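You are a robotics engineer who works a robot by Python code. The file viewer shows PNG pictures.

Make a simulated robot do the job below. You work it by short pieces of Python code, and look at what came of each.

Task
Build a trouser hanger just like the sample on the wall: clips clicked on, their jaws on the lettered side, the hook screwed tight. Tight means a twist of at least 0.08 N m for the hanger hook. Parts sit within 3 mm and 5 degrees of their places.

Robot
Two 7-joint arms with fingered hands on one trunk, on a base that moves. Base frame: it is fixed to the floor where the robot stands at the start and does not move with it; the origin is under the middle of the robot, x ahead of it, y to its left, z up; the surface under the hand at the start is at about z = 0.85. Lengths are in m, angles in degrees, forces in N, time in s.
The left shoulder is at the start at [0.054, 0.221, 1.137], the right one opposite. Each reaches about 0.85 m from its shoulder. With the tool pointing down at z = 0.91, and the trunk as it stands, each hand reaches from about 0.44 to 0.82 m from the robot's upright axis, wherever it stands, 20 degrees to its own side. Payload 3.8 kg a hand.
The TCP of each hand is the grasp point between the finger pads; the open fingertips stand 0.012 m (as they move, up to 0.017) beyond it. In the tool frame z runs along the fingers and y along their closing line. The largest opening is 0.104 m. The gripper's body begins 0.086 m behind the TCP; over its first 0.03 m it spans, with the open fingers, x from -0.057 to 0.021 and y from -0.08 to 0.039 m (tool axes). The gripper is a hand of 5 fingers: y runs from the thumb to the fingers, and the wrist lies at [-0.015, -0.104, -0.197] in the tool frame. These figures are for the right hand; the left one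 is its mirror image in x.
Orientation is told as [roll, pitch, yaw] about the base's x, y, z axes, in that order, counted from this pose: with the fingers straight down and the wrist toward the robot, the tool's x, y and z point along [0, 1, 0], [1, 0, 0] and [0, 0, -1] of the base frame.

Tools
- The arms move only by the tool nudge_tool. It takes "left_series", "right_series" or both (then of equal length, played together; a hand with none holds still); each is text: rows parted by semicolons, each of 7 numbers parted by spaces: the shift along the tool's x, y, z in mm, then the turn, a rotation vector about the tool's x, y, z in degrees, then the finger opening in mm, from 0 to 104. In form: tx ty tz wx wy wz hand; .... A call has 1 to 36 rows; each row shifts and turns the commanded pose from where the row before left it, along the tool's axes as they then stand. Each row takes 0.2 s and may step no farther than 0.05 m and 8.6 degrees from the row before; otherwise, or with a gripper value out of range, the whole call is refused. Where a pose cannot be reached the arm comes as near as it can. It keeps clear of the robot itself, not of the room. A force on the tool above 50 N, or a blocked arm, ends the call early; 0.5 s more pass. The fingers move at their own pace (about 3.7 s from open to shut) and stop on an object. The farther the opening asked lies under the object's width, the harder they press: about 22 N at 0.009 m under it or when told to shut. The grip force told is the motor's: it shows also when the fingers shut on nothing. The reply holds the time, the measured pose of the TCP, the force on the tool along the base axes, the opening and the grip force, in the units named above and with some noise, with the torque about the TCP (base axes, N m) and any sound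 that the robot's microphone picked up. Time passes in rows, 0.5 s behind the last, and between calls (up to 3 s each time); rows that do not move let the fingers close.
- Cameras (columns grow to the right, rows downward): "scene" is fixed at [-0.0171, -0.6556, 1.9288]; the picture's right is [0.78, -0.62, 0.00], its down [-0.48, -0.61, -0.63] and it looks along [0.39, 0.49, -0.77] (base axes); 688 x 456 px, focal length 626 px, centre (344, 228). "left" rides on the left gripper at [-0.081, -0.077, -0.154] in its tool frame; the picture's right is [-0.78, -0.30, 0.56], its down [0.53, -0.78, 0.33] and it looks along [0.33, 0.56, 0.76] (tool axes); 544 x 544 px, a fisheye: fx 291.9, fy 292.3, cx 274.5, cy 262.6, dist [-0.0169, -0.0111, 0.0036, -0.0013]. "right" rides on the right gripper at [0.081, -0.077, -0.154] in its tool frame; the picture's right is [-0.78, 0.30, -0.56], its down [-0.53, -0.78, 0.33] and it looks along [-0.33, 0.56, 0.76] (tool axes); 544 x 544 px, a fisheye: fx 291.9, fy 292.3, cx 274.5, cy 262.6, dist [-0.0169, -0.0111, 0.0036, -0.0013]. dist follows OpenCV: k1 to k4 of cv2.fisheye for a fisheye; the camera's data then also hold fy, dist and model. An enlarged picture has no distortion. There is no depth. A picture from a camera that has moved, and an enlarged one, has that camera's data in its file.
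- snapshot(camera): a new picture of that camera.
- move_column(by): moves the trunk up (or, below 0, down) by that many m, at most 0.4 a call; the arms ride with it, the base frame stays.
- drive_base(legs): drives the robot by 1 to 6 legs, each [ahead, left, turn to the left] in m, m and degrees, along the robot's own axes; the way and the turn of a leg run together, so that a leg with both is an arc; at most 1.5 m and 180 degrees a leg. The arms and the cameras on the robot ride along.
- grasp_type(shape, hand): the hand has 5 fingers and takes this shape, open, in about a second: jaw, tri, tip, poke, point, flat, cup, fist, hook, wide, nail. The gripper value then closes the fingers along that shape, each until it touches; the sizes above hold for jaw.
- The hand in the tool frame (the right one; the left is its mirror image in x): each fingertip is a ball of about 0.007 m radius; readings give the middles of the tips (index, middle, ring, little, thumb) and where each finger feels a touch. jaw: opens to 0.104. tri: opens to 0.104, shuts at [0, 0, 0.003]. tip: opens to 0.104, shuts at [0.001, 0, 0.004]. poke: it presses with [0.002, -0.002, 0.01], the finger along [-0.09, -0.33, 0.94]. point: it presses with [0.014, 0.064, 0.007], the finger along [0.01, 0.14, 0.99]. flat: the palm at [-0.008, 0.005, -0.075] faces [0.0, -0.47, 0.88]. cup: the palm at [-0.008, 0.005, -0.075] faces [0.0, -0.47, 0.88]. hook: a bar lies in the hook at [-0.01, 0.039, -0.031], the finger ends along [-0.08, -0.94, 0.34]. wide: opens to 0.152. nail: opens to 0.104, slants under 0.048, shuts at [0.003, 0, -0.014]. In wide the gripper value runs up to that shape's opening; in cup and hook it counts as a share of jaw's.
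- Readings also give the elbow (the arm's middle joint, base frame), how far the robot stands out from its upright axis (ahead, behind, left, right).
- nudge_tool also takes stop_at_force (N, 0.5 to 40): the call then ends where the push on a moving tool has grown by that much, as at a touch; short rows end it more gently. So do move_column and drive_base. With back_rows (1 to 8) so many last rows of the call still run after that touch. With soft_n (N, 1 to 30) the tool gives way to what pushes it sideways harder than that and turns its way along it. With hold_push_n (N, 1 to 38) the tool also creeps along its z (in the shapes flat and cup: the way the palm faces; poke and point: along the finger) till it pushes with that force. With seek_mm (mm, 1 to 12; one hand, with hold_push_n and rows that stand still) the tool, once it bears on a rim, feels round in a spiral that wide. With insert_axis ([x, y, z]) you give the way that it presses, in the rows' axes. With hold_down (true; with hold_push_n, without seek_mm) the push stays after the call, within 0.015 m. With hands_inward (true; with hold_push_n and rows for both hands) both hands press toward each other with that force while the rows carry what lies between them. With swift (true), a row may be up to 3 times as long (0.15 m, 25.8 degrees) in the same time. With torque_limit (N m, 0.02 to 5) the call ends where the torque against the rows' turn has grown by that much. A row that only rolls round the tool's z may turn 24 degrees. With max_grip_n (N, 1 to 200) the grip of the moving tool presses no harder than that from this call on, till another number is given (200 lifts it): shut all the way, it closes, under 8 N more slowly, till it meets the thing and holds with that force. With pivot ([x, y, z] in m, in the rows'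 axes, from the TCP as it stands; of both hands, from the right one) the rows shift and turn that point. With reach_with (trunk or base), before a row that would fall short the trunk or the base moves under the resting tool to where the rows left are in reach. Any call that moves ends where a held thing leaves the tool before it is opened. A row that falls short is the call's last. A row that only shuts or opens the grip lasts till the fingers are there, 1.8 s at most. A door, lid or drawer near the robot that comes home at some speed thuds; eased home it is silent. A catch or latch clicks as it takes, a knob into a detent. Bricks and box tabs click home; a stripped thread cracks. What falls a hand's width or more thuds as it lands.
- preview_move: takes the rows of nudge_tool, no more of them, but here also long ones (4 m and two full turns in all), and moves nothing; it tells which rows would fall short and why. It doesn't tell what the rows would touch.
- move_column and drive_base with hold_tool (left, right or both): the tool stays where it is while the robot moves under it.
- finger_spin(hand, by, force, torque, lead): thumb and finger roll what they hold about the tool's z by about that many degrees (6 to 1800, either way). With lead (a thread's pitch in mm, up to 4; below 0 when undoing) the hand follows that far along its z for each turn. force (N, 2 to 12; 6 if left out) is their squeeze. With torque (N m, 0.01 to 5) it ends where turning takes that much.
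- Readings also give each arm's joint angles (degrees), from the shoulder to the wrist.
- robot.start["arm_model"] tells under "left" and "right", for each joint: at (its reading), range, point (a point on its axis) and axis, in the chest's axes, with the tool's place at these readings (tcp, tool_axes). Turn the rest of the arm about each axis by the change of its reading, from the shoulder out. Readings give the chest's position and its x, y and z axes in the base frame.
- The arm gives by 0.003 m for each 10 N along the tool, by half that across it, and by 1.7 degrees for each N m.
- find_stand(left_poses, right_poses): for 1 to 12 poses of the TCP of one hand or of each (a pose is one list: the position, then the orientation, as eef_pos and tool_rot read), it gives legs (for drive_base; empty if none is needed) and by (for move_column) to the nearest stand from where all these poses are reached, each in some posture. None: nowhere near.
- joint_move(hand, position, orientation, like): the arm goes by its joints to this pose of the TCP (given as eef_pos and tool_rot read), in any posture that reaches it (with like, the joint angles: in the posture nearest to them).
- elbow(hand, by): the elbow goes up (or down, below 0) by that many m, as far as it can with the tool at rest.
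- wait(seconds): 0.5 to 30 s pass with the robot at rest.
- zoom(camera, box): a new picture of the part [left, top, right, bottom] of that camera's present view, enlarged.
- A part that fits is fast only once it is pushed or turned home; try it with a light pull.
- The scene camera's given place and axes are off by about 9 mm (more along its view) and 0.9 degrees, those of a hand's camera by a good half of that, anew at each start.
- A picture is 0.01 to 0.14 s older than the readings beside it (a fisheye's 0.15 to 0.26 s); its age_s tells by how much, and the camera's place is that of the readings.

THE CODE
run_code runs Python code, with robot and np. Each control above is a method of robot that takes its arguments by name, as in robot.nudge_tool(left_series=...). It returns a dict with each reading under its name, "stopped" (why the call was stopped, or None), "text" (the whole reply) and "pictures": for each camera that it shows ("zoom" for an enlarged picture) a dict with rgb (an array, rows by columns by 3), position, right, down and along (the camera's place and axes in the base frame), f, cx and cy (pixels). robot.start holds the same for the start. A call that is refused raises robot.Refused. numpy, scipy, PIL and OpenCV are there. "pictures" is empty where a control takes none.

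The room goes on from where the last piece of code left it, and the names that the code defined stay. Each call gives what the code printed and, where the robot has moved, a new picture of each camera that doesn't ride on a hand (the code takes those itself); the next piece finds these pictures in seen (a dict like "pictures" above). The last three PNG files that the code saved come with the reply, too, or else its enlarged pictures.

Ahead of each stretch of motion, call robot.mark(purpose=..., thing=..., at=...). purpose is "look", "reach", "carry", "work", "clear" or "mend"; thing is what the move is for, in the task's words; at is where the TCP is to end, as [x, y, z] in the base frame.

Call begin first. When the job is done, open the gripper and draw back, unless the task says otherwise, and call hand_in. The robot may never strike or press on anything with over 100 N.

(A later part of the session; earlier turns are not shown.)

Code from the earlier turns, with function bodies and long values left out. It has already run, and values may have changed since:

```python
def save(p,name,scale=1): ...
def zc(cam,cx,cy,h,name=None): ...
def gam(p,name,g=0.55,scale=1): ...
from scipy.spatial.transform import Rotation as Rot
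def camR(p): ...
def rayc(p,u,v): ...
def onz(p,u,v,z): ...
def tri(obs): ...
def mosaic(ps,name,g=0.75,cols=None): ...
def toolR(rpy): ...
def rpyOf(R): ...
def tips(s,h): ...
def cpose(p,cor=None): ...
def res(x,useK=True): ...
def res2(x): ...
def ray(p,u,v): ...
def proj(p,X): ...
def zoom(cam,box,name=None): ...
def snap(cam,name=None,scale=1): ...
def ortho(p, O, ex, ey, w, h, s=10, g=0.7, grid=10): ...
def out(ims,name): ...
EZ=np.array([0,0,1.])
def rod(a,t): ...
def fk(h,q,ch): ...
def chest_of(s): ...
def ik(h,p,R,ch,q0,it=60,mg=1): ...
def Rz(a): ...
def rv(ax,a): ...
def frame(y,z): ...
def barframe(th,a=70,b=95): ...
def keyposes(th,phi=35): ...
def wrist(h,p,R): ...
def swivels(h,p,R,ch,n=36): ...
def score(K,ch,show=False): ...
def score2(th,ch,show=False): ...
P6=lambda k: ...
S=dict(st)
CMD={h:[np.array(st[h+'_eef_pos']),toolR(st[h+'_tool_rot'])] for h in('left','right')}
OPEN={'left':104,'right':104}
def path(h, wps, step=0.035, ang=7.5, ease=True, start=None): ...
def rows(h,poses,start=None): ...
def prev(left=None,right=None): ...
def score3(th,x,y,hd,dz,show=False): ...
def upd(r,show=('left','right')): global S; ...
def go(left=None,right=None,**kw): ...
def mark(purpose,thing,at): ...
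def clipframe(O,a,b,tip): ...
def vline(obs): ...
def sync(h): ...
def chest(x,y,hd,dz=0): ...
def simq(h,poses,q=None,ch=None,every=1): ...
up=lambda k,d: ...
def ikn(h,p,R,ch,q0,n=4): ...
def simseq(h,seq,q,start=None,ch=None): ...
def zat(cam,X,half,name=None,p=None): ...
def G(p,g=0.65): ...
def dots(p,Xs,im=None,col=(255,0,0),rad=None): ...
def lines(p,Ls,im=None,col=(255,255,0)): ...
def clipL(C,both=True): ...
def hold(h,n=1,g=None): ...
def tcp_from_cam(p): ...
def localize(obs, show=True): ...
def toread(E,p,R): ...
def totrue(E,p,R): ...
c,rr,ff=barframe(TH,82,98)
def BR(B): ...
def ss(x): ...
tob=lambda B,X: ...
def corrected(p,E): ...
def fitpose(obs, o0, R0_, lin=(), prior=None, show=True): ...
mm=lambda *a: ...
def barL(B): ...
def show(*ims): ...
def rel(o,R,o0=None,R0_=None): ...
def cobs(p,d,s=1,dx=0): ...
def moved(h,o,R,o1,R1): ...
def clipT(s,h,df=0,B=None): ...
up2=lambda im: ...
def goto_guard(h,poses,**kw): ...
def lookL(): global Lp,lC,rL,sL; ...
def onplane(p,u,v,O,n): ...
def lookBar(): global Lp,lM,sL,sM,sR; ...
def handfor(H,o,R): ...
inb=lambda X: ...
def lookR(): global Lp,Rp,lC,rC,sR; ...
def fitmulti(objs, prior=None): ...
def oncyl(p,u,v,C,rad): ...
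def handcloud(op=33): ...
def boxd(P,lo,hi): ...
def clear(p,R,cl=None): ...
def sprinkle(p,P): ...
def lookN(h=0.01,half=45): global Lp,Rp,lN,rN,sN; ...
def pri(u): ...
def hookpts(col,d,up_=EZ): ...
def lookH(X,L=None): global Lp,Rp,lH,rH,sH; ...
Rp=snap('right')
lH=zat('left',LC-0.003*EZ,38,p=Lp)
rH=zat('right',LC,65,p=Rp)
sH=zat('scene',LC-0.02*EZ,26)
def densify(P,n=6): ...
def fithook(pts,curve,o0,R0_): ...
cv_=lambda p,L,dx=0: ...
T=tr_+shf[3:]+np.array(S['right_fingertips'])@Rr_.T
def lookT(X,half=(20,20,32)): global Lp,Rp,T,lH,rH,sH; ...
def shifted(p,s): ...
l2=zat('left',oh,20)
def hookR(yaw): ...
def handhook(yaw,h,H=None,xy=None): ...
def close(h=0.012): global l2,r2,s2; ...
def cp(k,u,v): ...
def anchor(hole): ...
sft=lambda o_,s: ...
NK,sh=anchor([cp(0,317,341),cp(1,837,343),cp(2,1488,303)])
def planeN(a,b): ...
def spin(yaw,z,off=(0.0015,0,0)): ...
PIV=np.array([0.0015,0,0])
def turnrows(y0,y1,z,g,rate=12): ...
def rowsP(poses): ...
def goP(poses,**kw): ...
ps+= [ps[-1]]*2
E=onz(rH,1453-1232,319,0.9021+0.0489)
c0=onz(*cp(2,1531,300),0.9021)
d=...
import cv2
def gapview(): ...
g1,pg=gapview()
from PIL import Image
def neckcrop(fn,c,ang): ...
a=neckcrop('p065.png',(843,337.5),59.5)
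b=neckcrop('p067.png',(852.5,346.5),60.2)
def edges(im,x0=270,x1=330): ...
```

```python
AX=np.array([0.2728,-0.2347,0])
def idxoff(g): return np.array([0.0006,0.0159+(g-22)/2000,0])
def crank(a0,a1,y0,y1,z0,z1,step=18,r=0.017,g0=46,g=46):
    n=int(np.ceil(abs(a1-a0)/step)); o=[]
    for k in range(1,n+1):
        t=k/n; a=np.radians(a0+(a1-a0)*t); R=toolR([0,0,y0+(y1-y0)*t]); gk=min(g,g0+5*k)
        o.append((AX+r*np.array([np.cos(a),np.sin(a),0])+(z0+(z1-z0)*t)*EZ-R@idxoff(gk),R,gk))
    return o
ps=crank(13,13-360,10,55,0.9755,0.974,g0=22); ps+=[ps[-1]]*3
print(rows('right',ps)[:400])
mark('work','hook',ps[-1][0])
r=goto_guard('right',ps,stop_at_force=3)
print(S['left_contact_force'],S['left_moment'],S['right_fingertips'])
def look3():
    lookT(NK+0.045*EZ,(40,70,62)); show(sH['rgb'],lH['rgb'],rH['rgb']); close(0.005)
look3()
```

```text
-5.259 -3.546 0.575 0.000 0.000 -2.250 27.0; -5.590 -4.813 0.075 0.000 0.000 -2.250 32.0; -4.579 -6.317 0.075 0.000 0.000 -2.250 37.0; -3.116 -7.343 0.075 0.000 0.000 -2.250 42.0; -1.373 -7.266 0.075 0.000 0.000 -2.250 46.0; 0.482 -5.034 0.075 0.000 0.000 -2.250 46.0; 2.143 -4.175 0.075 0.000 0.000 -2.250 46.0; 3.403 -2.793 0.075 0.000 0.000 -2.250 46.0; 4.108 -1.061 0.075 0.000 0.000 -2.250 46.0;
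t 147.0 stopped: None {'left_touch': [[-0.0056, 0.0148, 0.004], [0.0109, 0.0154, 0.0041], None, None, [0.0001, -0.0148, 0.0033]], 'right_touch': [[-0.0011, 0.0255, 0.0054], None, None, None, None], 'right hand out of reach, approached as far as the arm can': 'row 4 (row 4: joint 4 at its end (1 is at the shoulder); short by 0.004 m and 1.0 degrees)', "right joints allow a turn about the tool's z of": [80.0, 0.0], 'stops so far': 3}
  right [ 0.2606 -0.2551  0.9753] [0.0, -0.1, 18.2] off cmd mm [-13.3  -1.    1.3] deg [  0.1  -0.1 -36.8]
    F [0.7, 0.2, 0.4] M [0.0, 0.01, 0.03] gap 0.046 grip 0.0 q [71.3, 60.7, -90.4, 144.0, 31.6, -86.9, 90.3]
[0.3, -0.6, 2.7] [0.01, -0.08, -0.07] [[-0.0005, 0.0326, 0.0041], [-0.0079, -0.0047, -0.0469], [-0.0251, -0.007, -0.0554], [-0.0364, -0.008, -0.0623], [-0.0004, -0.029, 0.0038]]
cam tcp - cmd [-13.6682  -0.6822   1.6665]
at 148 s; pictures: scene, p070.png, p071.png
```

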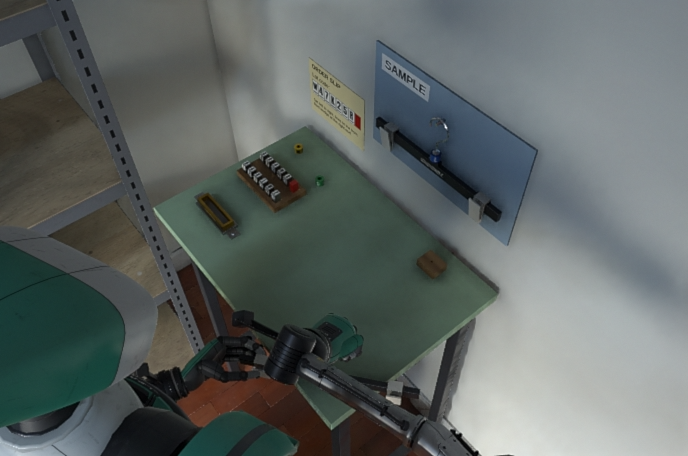

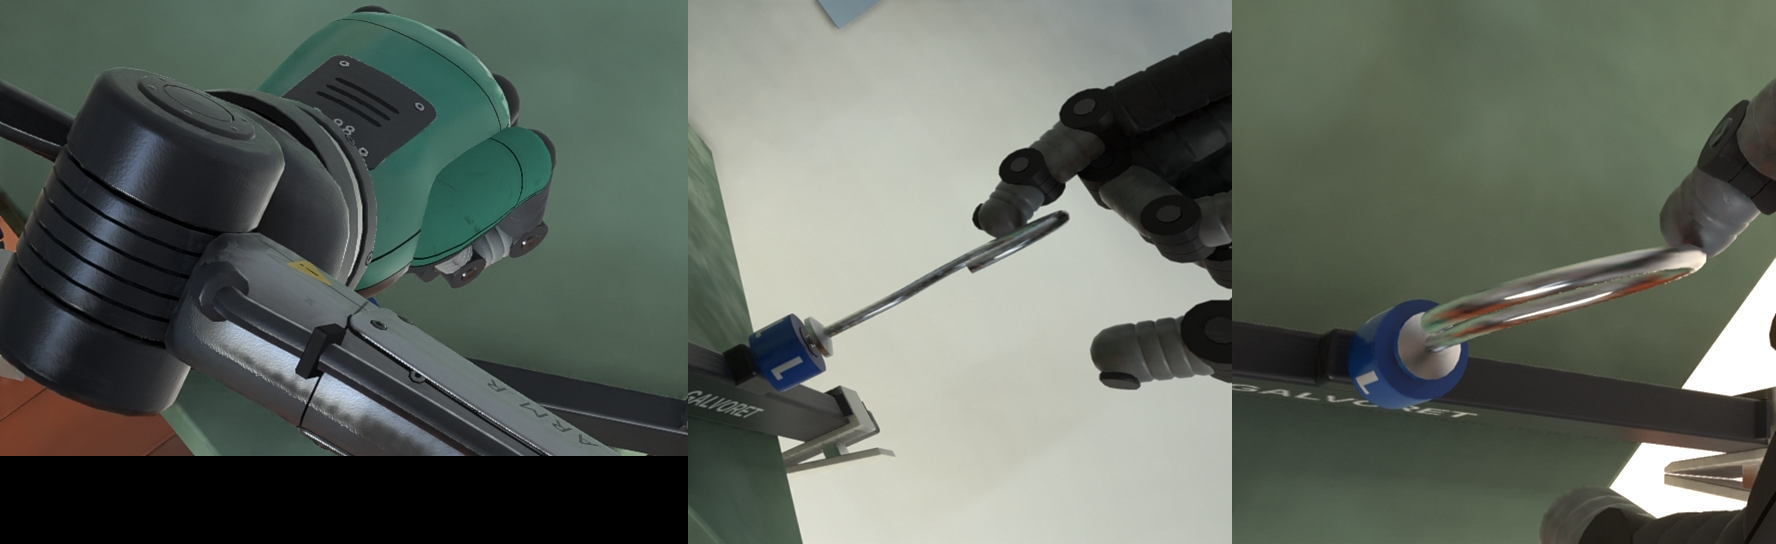

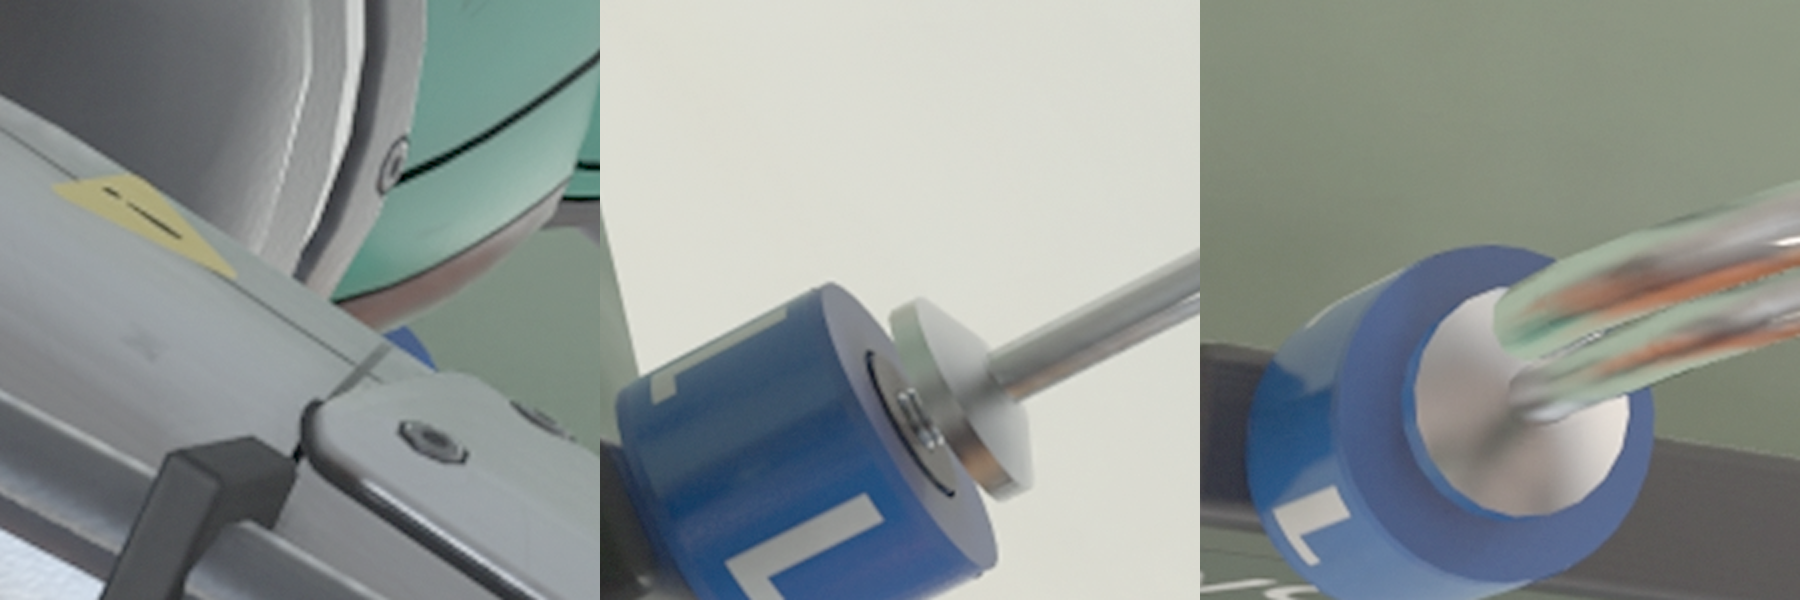

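```python
print(S['text'][:600])
col=tri([cp(1,975,393),cp(2,1524,402)]); print('collar',col, (col[0]-NK)@rr,(col[0]-NK)@ff)
E=tri([(rH,1432-1232,323),(lH,971-688,268)]); print('free end',E,(E[0]-NK)@rr,(E[0]-NK)@ff)
print('row4',ps[3][0],'row3',ps[2][0])
for k in(0,4): print((T[k]-NK)@rr,(T[k]-NK)@ff)
CMD['right']=[np.array(S['right_eef_pos'])-np.array([0.0015,0.0015,-0.0003]),toolR([0,0,18.1])]
seq=[spin(y,0.975)+(22,) for y in (30,45,60,90,120,150,180,205)]
simseq('right',seq,np.array(S['right_joint angles'])); prev(right=seq)
```

```text
clock: 147.0
left_eef_pos: [0.182, -0.137, 0.8681]
left_tool_rot: [-89.2, -1.7, 39.7]
left_contact_force: [0.3, -0.6, 2.7]
left_moment: [0.01, -0.08, -0.07]
left_finger_gap: 0.0217
left_gripper_force: 20.9
left_shape: jaw
left_fingertips: [[-0.0067, 0.0204, 0.0043], [0.0114, 0.0198, 0.0042], [0.0266, 0.01, -0.0014], [0.0419, 0.0149, -0.0119], [0.0008, -0.0201, 0.0024]]
left_touch: [[-0.0056, 0.0148, 0.004], [0.0109, 0.0154, 0.0041], -, -, [0.0001, -0.0148, 0.0033]]
left_joint angles: [-33.1, 1.4, -10.0, 103.2, 124.0, -33.1, -45.8]
left_elbow: [-0.3117, -0.1119, 1.0033]
right_eef_pos: [0.2606, 
collar (array([ 0.2684, -0.2382,  0.9043]), [np.float64(0.5), np.float64(0.5)]) 0.00040560660422702896 0.0074886448465045505
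free end (array([ 0.247, -0.228,  0.954]), [np.float64(0.5), np.float64(0.5)]) -0.021103185218247236 0.01735082678687414
row4 [ 0.2573 -0.2583  0.9752] row3 [ 0.2634 -0.2532  0.9753]
0.020400824613635866 -0.0056446530123334185
-0.002583600520031701 0.05150744110551252
0 [ 66.  61. -83. 140.  34. -78.  75.] maxerr 2.2 elbow [ 0.227 -0.628  1.188] wrist [ 0.191 -0.301  1.172]
1 [ 62.  66. -78. 139.  40. -66.  57.] maxerr 0.0 elbow [ 0.211 -0.649  1.19 ] wrist [ 0.211 -0.32   1.172]
2 [ 59.  69. -74. 137.  50. -56.  36.] maxerr 0.0 elbow [ 0.202 -0.66   1.194] wrist [ 0.235 -0.333  1.172]
3 [ 57.  68. -68. 127.  81. -52. -13.] maxerr 0.0 elbow [ 0.204 -0.657  1.189] wrist [ 0.289 -0.339  1.172]
4 [ 56.  59. -63. 115. 100. -67. -51.] maxerr 0.0 elbow [ 0.222 -0.625  1.167] wrist [ 0.339 -0.317  1.172]
5 [ 63.  49. -68. 104. 108. -85. -78.] maxerr 0.1 elbow [ 0.248 -0.578  1.164] wrist [ 0.372 -0.273  1.172]
6 [  76.   41.  -83.   95.  113.  -96. -102.] maxerr 0.2 elbow [ 0.273 -0.53   1.193] wrist [ 0.377 -0.218  1.172]
7 [  87.   34.  -96.   92.  116. -101. -123.] maxerr 0.1 elbow [ 0.286 -0.491  1.229] wrist [ 0.361 -0.176  1.172]
every row is in reach
right fingertips at the last pose, as now bent (base frame): [[0.247, -0.243, 0.97], [0.274, -0.222, 1.021], [0.269, -0.206, 1.029], [0.266, -0.195, 1.036], [0.3, -0.219, 0.971]]
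at 148 s; pictures: scene
```

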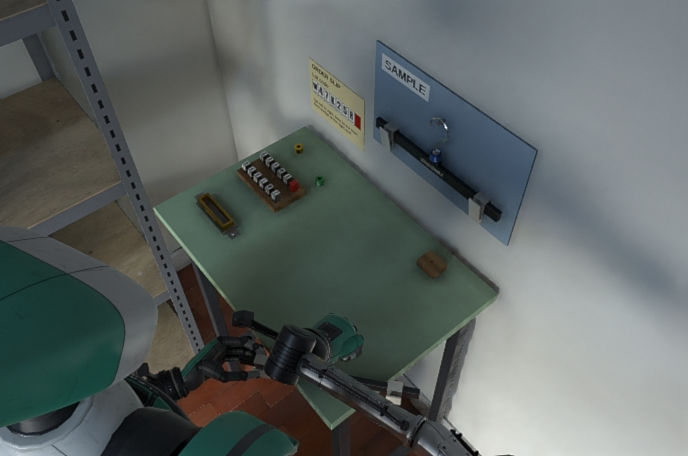

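```python
PIV=np.array([0.0004,0,0])
def spin(yaw,z,off=None):
    R=toolR([0,0,yaw]); return AX+z*EZ-R@PIV,R
p1,R1=spin(56,0.975); p0,R0_=CMD['right']
ps=[(p0+(p1-p0)*t,toolR([0,0,18.1+(56-18.1)*u]),g) for t,u,g in((0.25,0.2,43),(0.55,0.4,37),(0.8,0.6,31),(0.95,0.8,26),(1,1,22),(1,1,22),(1,1,22))]
mark('mend','hook',p1)
r=goto_guard('right',ps)
print(S['left_contact_force'],S['left_moment'],S['right_fingertips']); look3()
```

```text
t 149.4 stopped: None {'left_mean force': [-0.17, 0.17, 1.66], 'left_touch': [[-0.0066, 0.0154, 0.0039], [0.0112, 0.0148, 0.0041], None, None, [-0.0018, -0.0152, 0.0024]], 'right_mean force': [-0.01, 0.21, 0.09], "right joints allow a turn about the tool's z of": [120.0, -210.0], 'stops so far': 3}
  right [ 0.275  -0.2348  0.9736] [-0.1, 0.1, 56.0] off cmd mm [ 1.9  0.1 -1.4] deg [-0.1 -0.   0. ]
    F [0.3, -0.1, 0.3] M [0.04, -0.01, 0.04] gap 0.0204 grip 0.1 q [76.5, 68.4, -92.1, 137.1, 47.5, -54.8, 46.3]
[0.0, 0.1, 1.4] [0.02, -0.03, -0.03] [[-0.0009, 0.0164, 0.0036], [-0.0089, -0.003, -0.0476], [-0.0253, -0.0071, -0.0566], [-0.0364, -0.008, -0.0623], [0.0001, -0.0181, 0.0032]]
cam tcp - cmd [ 0.8121  1.5245 -1.4566]
at 149 s; pictures: scene, p072.png, p073.png
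```

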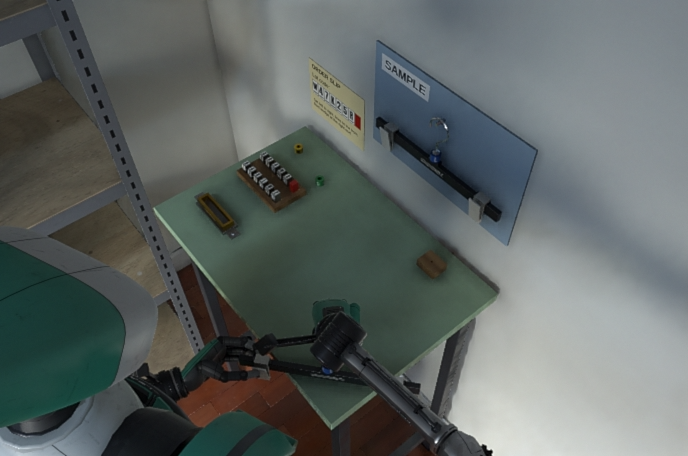

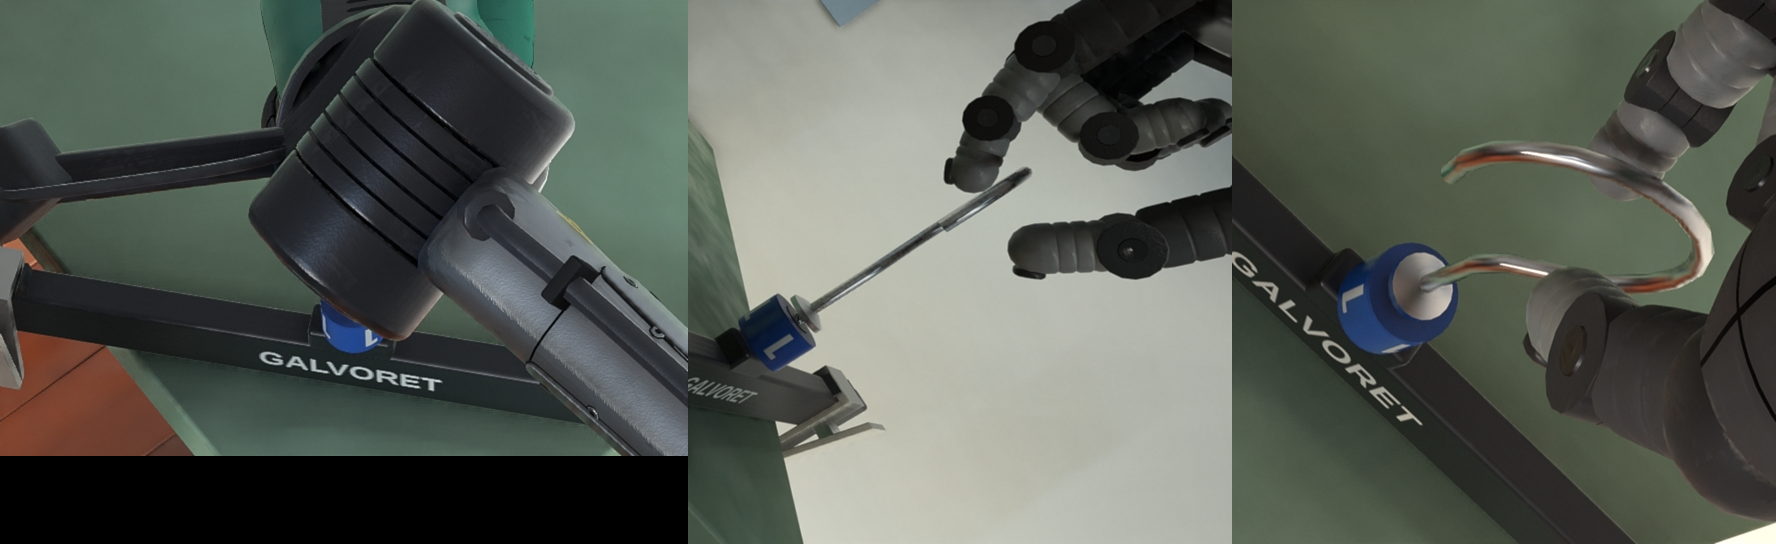

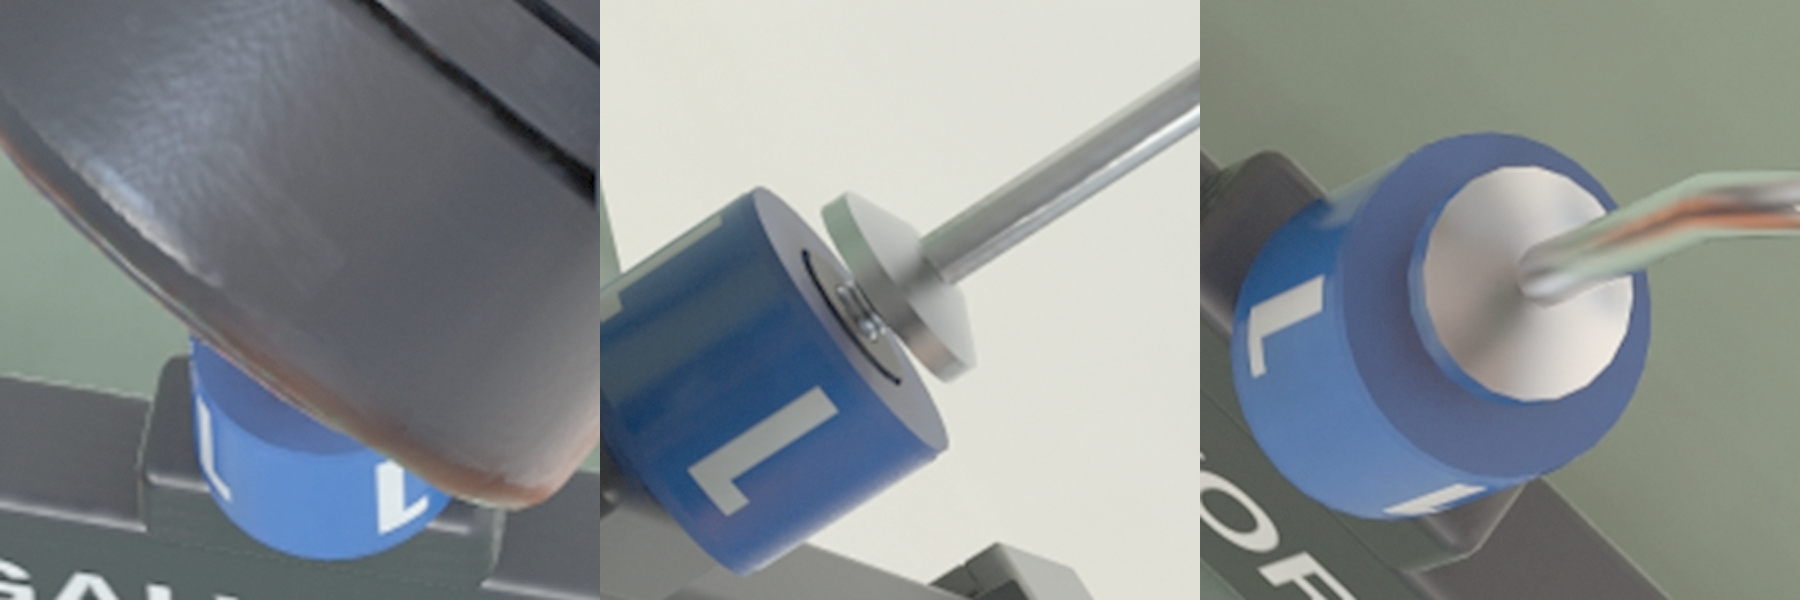

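```python
AX=np.array([0.2742,-0.2334,0])
def stroke(z,yend=10,ytop=210,g=22,rate=15,still=2,dz=-0.0004):
    p0,R0_=CMD['right']; y0=rpyOf(R0_)[2]; y0=y0+360 if y0<-90 else y0
    pa,Ra=spin(y0+16,z+0.022)
    o=[((p0+pa)/2,toolR([0,0,y0+8]),g),(pa,Ra,g)]+turnrows(y0+16,ytop-16,z+0.022,g,rate=23)
    o+=[spin(ytop-8,z+0.013)+(g,),spin(ytop,z)+(g,)]
    o+=turnrows(ytop,yend+6,z,g,rate=rate)+turnrows(yend+6,yend,z,g)
    return o+[o[-1]]*still
ps=stroke(0.9755); print(len(ps))
mark('work','hook',ps[-1][0])
r=goP(ps,torque_limit=0.12); look3()
```

```text
26
t 155.2 stopped: None {'left_mean force': [0.26, 0.26, 0.82], 'left_touch': [[-0.006, 0.0171, 0.0043], [0.0105, 0.0154, 0.0042], None, None, [-0.0011, -0.0149, 0.0028]], 'right_mean force': [-0.27, -0.43, -0.26], 'right_touch': [[-0.0049, 0.0128, 0.0013], None, None, None, [0.0059, -0.0167, 0.0]], "right joints allow a turn about the tool's z of": [70.0, -260.0], 'stops so far': 3}
  left [ 0.182  -0.1367  0.8679] [-89.0, -1.5, 40.1] off cmd mm [ 1.1 -1.9 -3.3] deg [0.2 0.1 0.3]
    F [0.7, 0.2, -0.2] M [-0.04, 0.02, 0.06] gap 0.0213 grip 20.1 q [-33.2, 1.3, -10.0, 103.3, 124.0, -32.8, -45.7]
  right [ 0.2772 -0.233   0.9744] [-0.4, -0.1, 10.0] off cmd mm [ 2.9  0.8 -1.1] deg [-0.4 -0.2 -0. ]
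    F [-1.1, 0.2, -0.3] M [0.03, 0.0, -0.02] gap 0.024 grip 3.5 q [72.0, 52.0, -89.2, 137.3, 33.6, -94.3, 97.0]
cam tcp - cmd [ 3.479   0.1146 -1.4514]
at 155 s; pictures: scene, p074.png, p075.png
```

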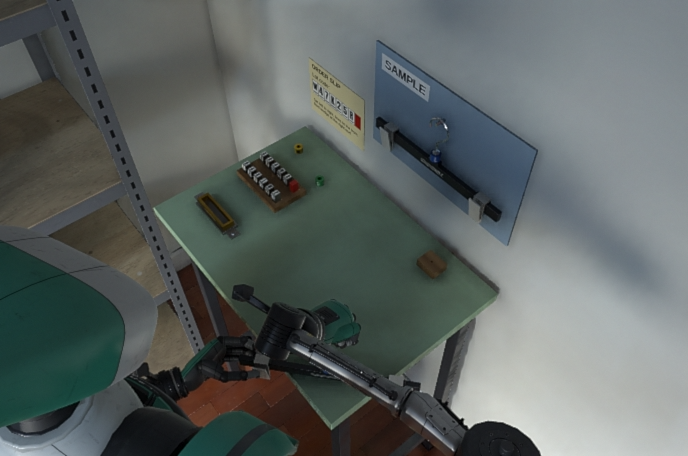

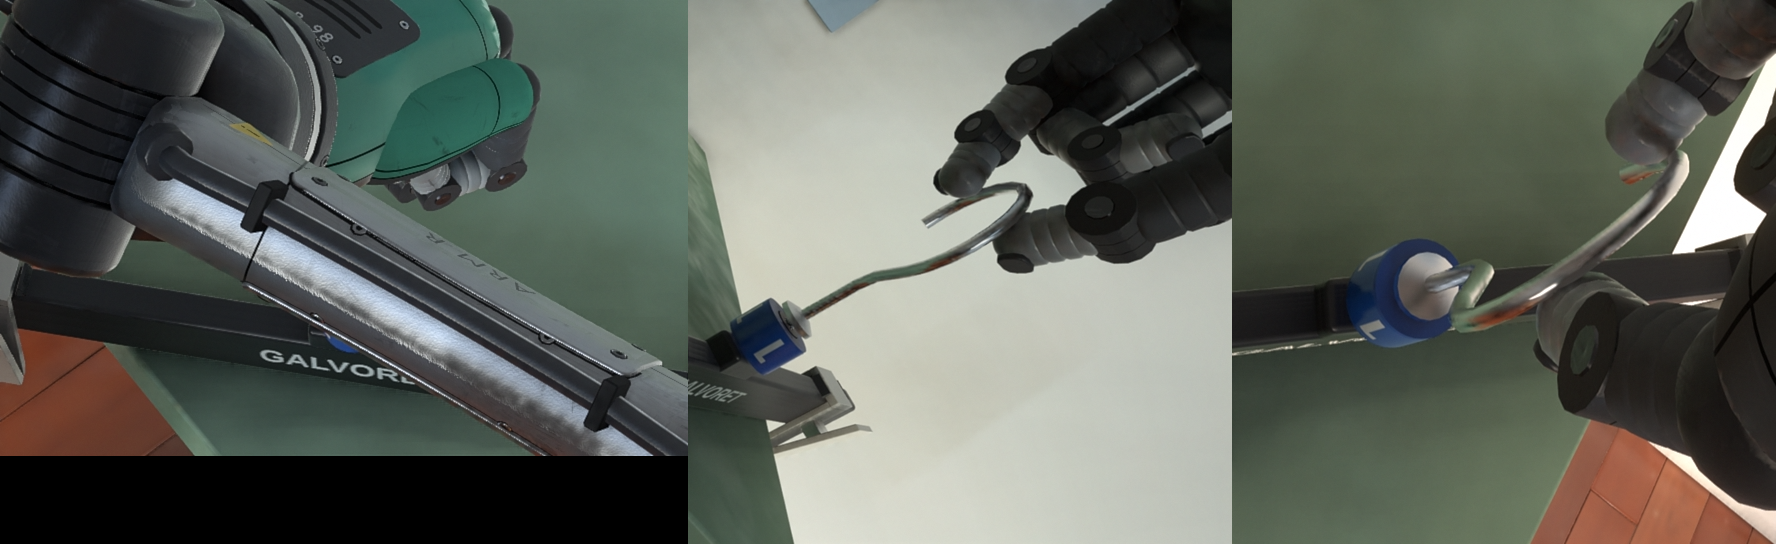

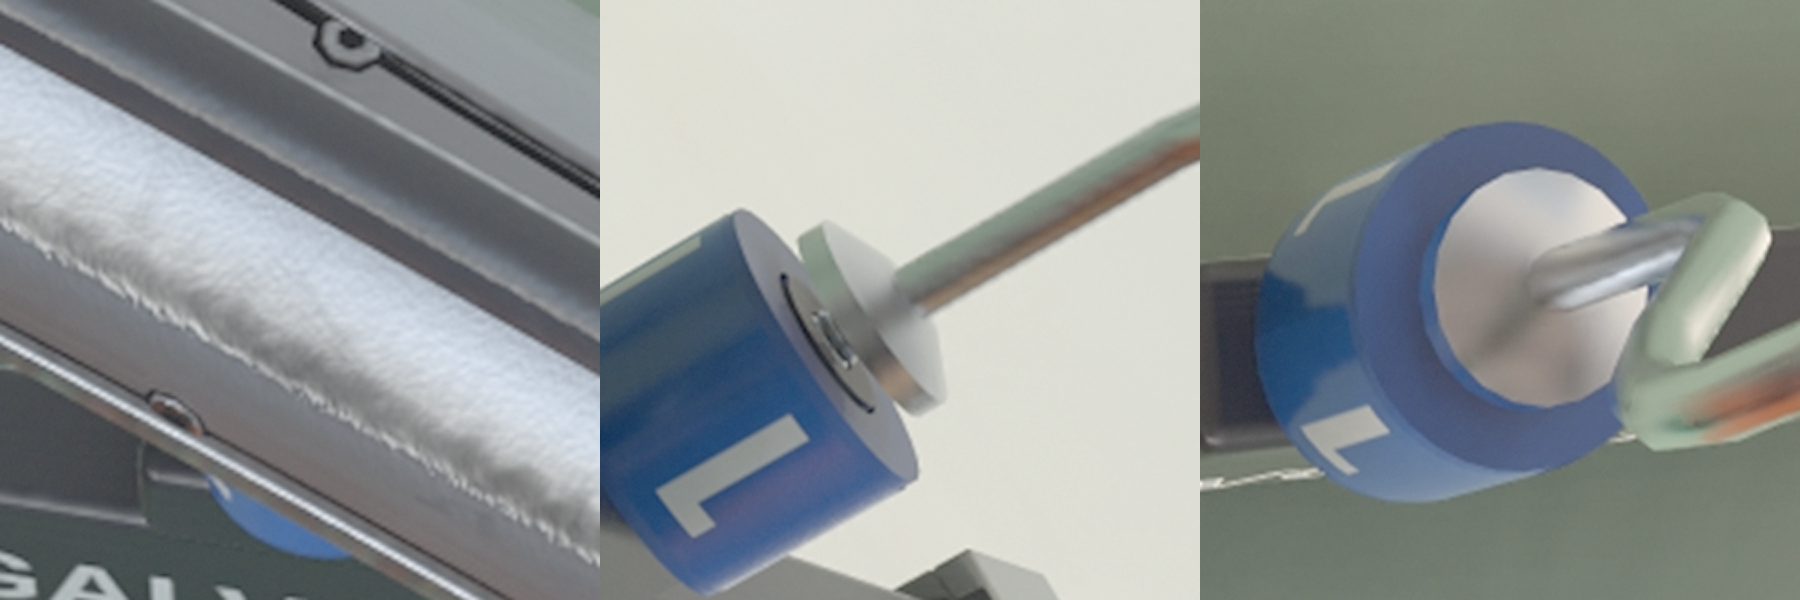

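```python
r=robot.snapshot(camera='left'); print([k for k in r.keys()]); print(r['text'][:1500])
c=neckcrop('p075.png',(828,342.5),60.5)
for x in(170,430): print(x,edges(c,x-4,x+4))
show(b,c)
```

```text
['stopped', 'text', 'taken', 'pictures']
taken
170 [(169.0, 5), (220.1, 13), (305.6, 17), (319.6, 14), (356.9, 16)]
430 [(150.4, 5), (201.8, 10), (253.1, 3), (292.0, 9), (302.9, 12), (340.7, 7), (408.9, 5)]
at 155 s; pictures: p076.png
```

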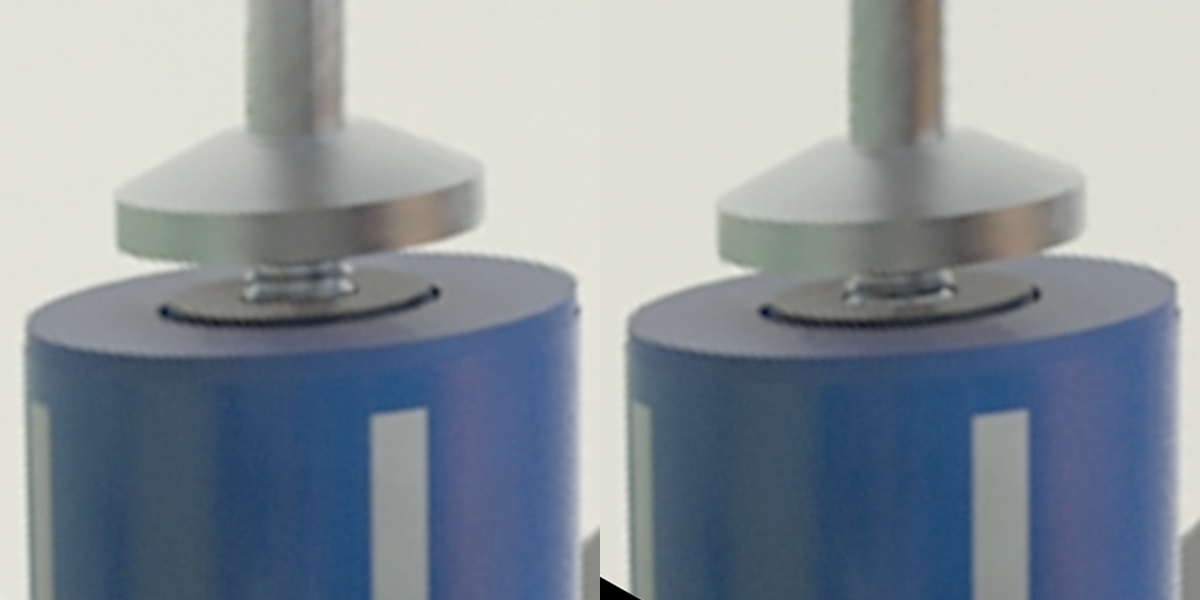

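```python
print(S['right_fingertips'])
AX=np.array([0.2735,-0.2334,0]); ZW=0.9755
def strokes(n,**kw):
    global ZW
    ims=[]
    for i in range(n):
        ZW-=0.00035
        ps=stroke(ZW,ytop=216,still=1,**kw); mark('work','hook',ps[-1][0])
        r=goP(ps,torque_limit=0.12,max_grip_n=20); print('   tips',S['right_fingertips'][0],S['right_fingertips'][4])
        lookT(NK+0.045*EZ,(40,70,62)); ims.append(lH['rgb'])
        if r['stopped'] or any('out of reach' in k for k in r) or np.linalg.norm(S['right_contact_force'])>3 or abs(S['right_moment'][2])>0.09 or not r.get('right_touch'): print('break'); break
    show(*ims); close(0.005)
strokes(3)
```

```text
[[0.0011, 0.0151, 0.0031], [-0.0101, -0.0042, -0.0507], [-0.0241, -0.007, -0.058], [-0.0373, -0.0084, -0.0634], [-0.0002, -0.0177, 0.0023]]
t 156.3 stopped: stopped in row 4 (right hand): the held thing left the tool; the commanded pose is now the measured one {'left_touch': [[-0.006, 0.0157, 0.0038], [0.0107, 0.0148, 0.0045], None, None, [-0.0006, -0.015, 0.0027]], "right joints allow a turn about the tool's z of": [110.0, -220.0], 'stops so far': 3, 'stopped in row 4 (right hand)': 'the held thing left the tool; the commanded pose is now the measured one'}
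  left [ 0.1818 -0.1372  0.868 ] [-89.0, -1.4, 40.0] off cmd mm [ 0.9 -2.4 -3.2] deg [0.2 0.2 0.2]
    F [0.8, 0.0, 0.9] M [0.0, -0.03, 0.03] gap 0.0215 grip 20.4 q [-33.2, 1.3, -9.9, 103.3, 124.0, -32.9, -45.7]
  right [ 0.2752 -0.2322  0.9975] [-0.1, 0.1, 48.4] off cmd mm [ 1.6  1.6 22.3] deg [-0.1  0.  38.4]
    F [0.3, -0.1, 0.3] M [-0.01, 0.04, 0.03] gap 0.024 grip 0.1 q [76.7, 66.7, -88.0, 139.4, 46.6, -63.2, 55.3]
   tips [0.0001, 0.017, 0.004] [-0.0002, -0.0191, 0.0022]
cam tcp - cmd [ 2.349   2.039  22.2233]
break
at 156 s; pictures: scene, p077.png, p078.png
```

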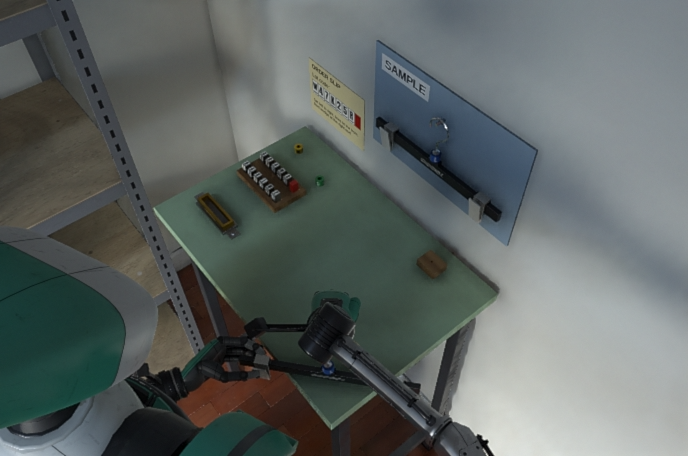

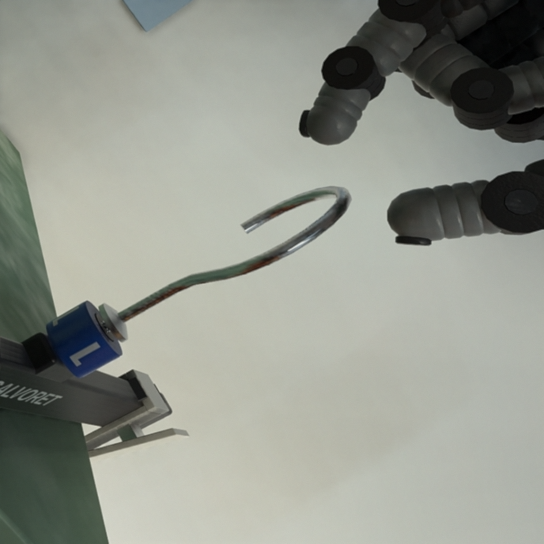

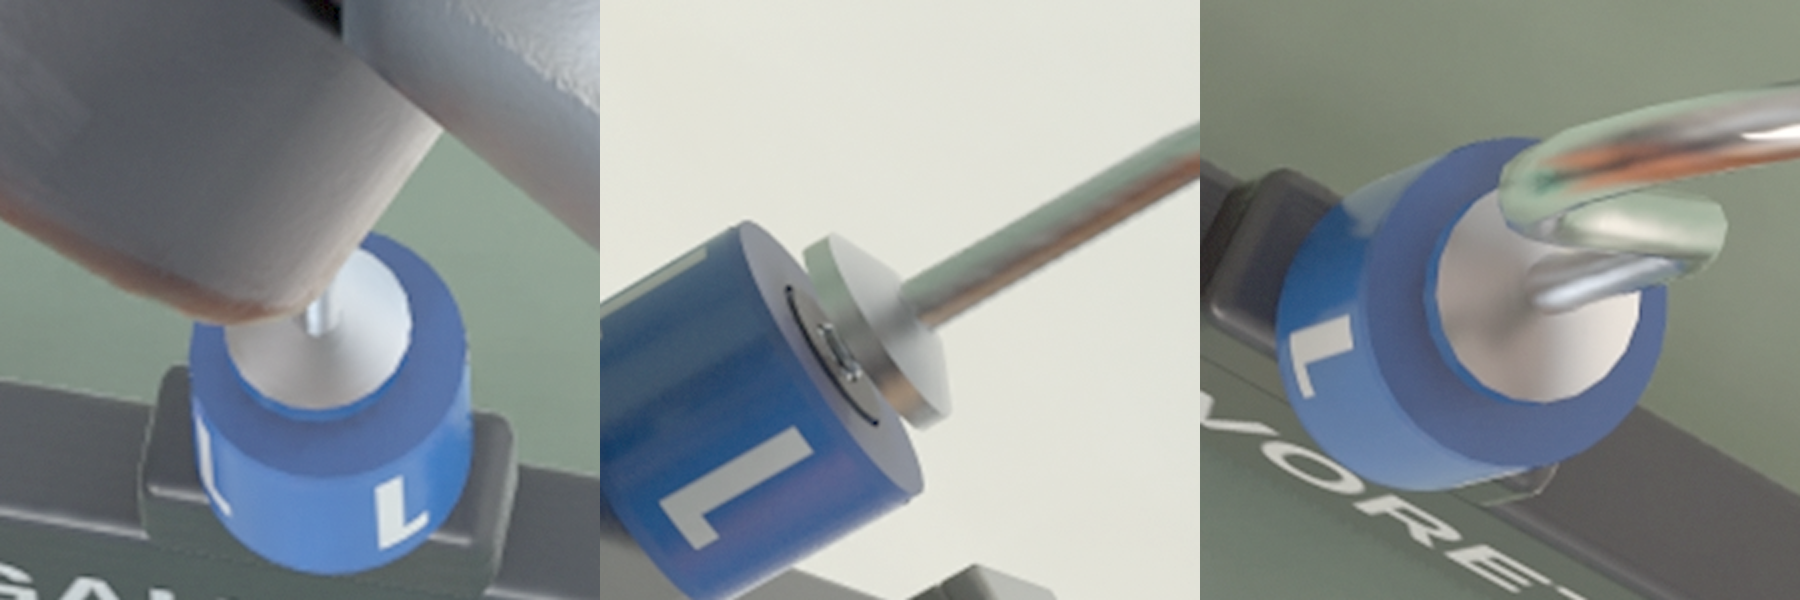

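```python
CMD['right']=[np.array([0.2738,-0.2333,0.9981]),toolR([-0.05,0.05,48.4])]
def stroke(z,yend=10,ytop=210,g=20,rate=15,still=2,go_=32):
    p0,R0_=CMD['right']; y0=rpyOf(R0_)[2]; y0=y0+360 if y0<-90 else y0
    if p0[2]<z+0.015:
        pa,Ra=spin(y0+16,z+0.022); o=[(p0+0.35*(pa-p0),toolR([0,0,y0+8]),go_),(pa,Ra,go_)]; y0+=16
    else:
        o=[spin(y0+8,z+0.022)+(go_,)]; y0+=8
    o+=turnrows(y0,ytop-16,z+0.022,go_,rate=23)
    o+=[spin(ytop-8,z+0.013)+(26,),spin(ytop,z)+(26,)]
    o+=turnrows(ytop,yend+6,z,g,rate=rate)+turnrows(yend+6,yend,z,g)
    return o+[o[-1]]*still
ZW=0.9755
strokes(3)
```

```text
t 162.2 stopped: stopped in row 26 (right hand): the held thing left the tool; the commanded pose is now the measured one {'left_touch': [[-0.0052, 0.0163, 0.0037], [0.0112, 0.0147, 0.0041], None, None, [-0.0008, -0.015, 0.0027]], "right joints allow a turn about the tool's z of": [70.0, -260.0], 'stops so far': 3, 'stopped in row 26 (right hand)': 'the held thing left the tool; the commanded pose is now the measured one'}
  left [ 0.182  -0.1368  0.8681] [-89.0, -1.4, 40.0] off cmd mm [ 1.1 -2.  -3.1] deg [0.2 0.2 0.2]
    F [0.4, -1.1, 2.0] M [-0.01, -0.02, 0.0] gap 0.0215 grip 20.4 q [-33.2, 1.3, -10.0, 103.4, 124.0, -32.9, -45.7]
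  right [ 0.2772 -0.2316  0.9738] [-0.1, 0.0, 9.7] off cmd mm [ 3.6  2.2 -1.4] deg [-0.1 -0.  -0.3]
    F [0.3, -0.6, 0.2] M [0.01, -0.02, -0.01] gap 0.0194 grip 0.1 q [77.9, 51.5, -94.8, 137.4, 35.4, -92.7, 100.4]
   tips [0.0009, 0.0172, 0.0041] [-0.0013, -0.0184, 0.0037]
cam tcp - cmd [ 2.6361  2.2084 -0.3172]
break
at 162 s; pictures: scene, p079.png, p080.png
```

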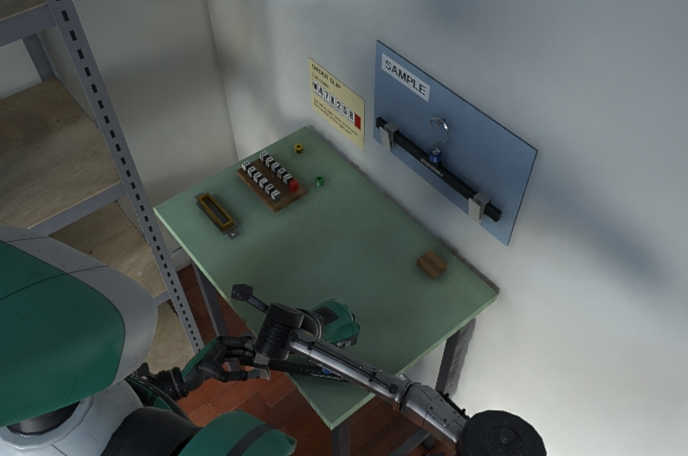

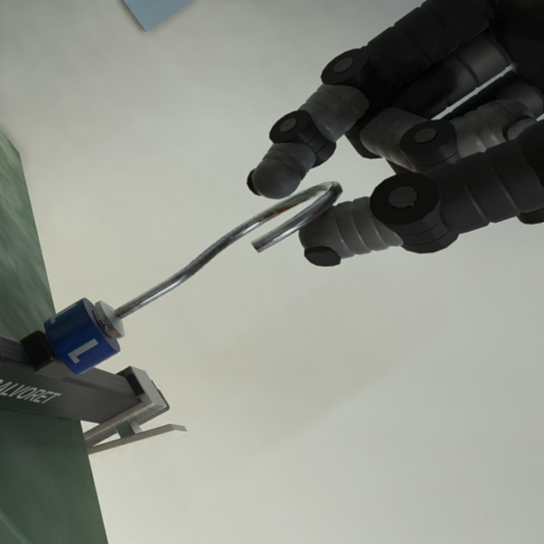

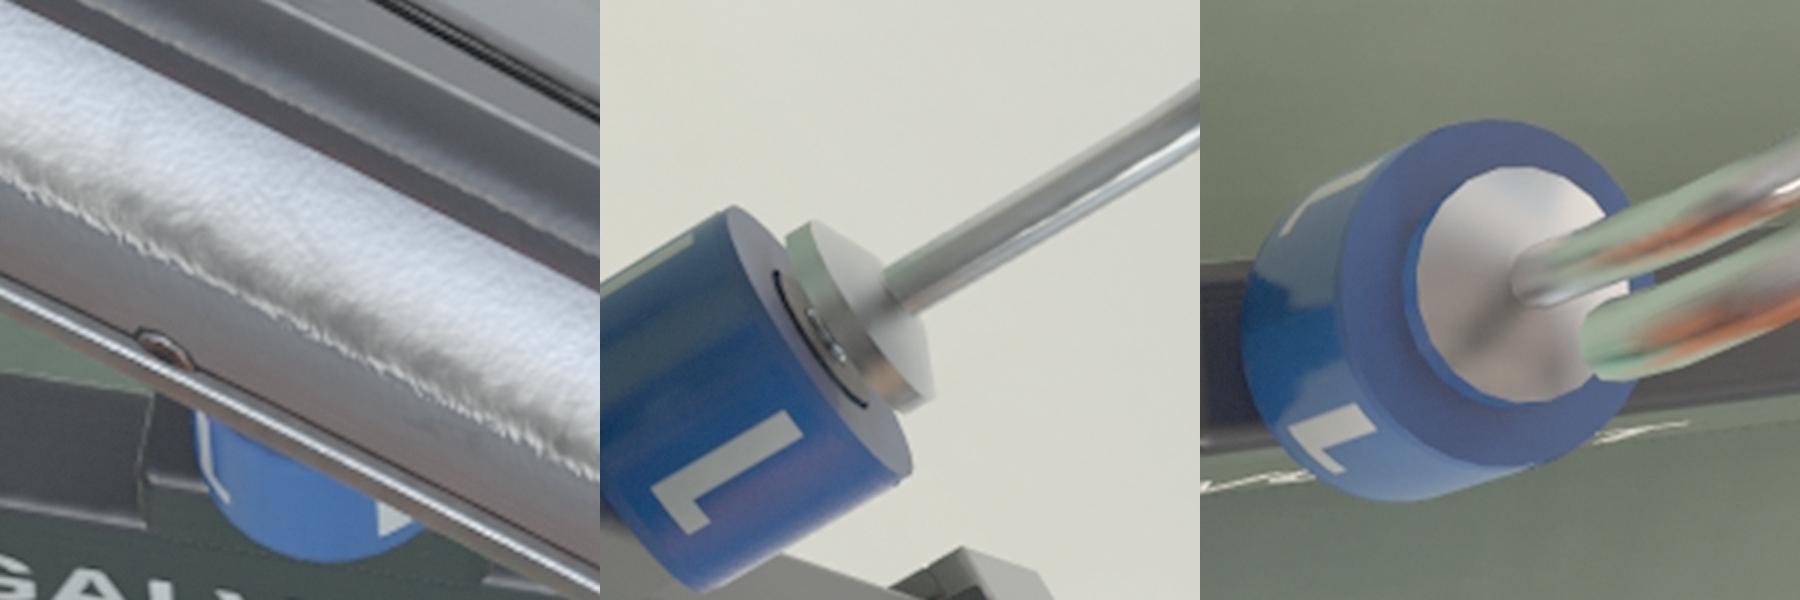

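```python
def resync():
    t_,R_=tcp_from_cam(Rp); CMD['right']=[(np.array(S['right_eef_pos'])+t_)/2,toolR(S['right_tool_rot'])]
resync(); AX=np.array([0.2742,-0.2328,0]); ZW=0.975
def stroke(z,yend=10,ytop=210,g=20,rate=15,go_=32):
    p0,R0_=CMD['right']; y0=rpyOf(R0_)[2]; y0=y0+360 if y0<-90 else y0
    pa,Ra=spin(y0+16,z+0.022); o=[(p0+0.45*(pa-p0),toolR([0,0,y0+8]),go_),(pa,Ra,go_)]; y0+=16
    o+=turnrows(y0,ytop-16,z+0.022,go_,rate=23)
    o+=[spin(ytop-8,z+0.013)+(26,),spin(ytop,z)+(26,)]
    return o+turnrows(ytop,yend+6,z,g,rate=rate)+turnrows(yend+6,yend,z,go_)
def strokes(n,**kw):
    global ZW
    ims=[]
    for i in range(n):
        ZW-=0.00035
        ps=stroke(ZW,ytop=214,**kw); mark('work','hook',ps[-1][0])
        r=goP(ps,torque_limit=0.12)
        lookT(NK+0.045*EZ,(40,70,62)); ims.append(lH['rgb'])
        if r['stopped'] or any('out of reach' in k for k in r) or np.linalg.norm(S['right_contact_force'])>3 or abs(S['right_moment'][2])>0.09: print('break'); break
    show(*ims); close(0.005)
strokes(2)
```

```text
t 168.3 stopped: None {'left_touch': [[-0.0059, 0.0159, 0.0042], [0.0114, 0.015, 0.004], None, None, [-0.0016, -0.0146, 0.0029]], "right joints allow a turn about the tool's z of": [70.0, -260.0], 'stops so far': 3}
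  left [ 0.1819 -0.1368  0.8681] [-89.1, -1.4, 40.0] off cmd mm [ 1.  -2.  -3.1] deg [0.1 0.1 0.2]
    F [-0.5, -0.3, -0.5] M [0.01, -0.04, -0.02] gap 0.0215 grip 20.4 q [-33.2, 1.3, -9.9, 103.2, 124.0, -32.9, -45.8]
  right [ 0.2743 -0.2325  0.9744] [0.4, -0.3, 10.2] off cmd mm [ 0.   0.7 -0.2] deg [ 0.4 -0.2  0.2]
    F [0.1, 0.4, 0.5] M [0.03, -0.01, 0.01] gap 0.0295 grip 0.0 q [79.8, 51.9, -96.9, 138.1, 35.5, -91.7, 101.4]
cam tcp - cmd [-1.1155  2.2034 -0.1687]
t 174.3 stopped: None {'left_touch': [[-0.0064, 0.0166, 0.0042], [0.0111, 0.0148, 0.0038], None, None, [-0.0007, -0.0153, 0.0032]], "right joints allow a turn about the tool's z of": [70.0, -260.0], 'stops so far': 3}
  left [ 0.1819 -0.1369  0.8681] [-89.1, -1.4, 40.0] off cmd mm [ 1.  -2.1 -3.1] deg [0.1 0.1 0.2]
    F [0.1, 1.4, 0.4] M [0.01, 0.0, 0.01] gap 0.0215 grip 20.7 q [-33.2, 1.3, -9.9, 103.3, 124.0, -32.9, -45.7]
  right [ 0.2739 -0.2329  0.9744] [0.3, -0.2, 10.3] off cmd mm [-0.4  0.3  0.1] deg [ 0.3 -0.1  0.3]
    F [-0.9, 0.5, -0.4] M [-0.01, 0.0, 0.0] gap 0.0331 grip 0.1 q [82.9, 51.8, -99.7, 138.2, 36.7, -90.5, 102.7]
cam tcp - cmd [-1.0146  0.0522  0.8755]
at 174 s; pictures: scene, p081.png, p082.png
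```

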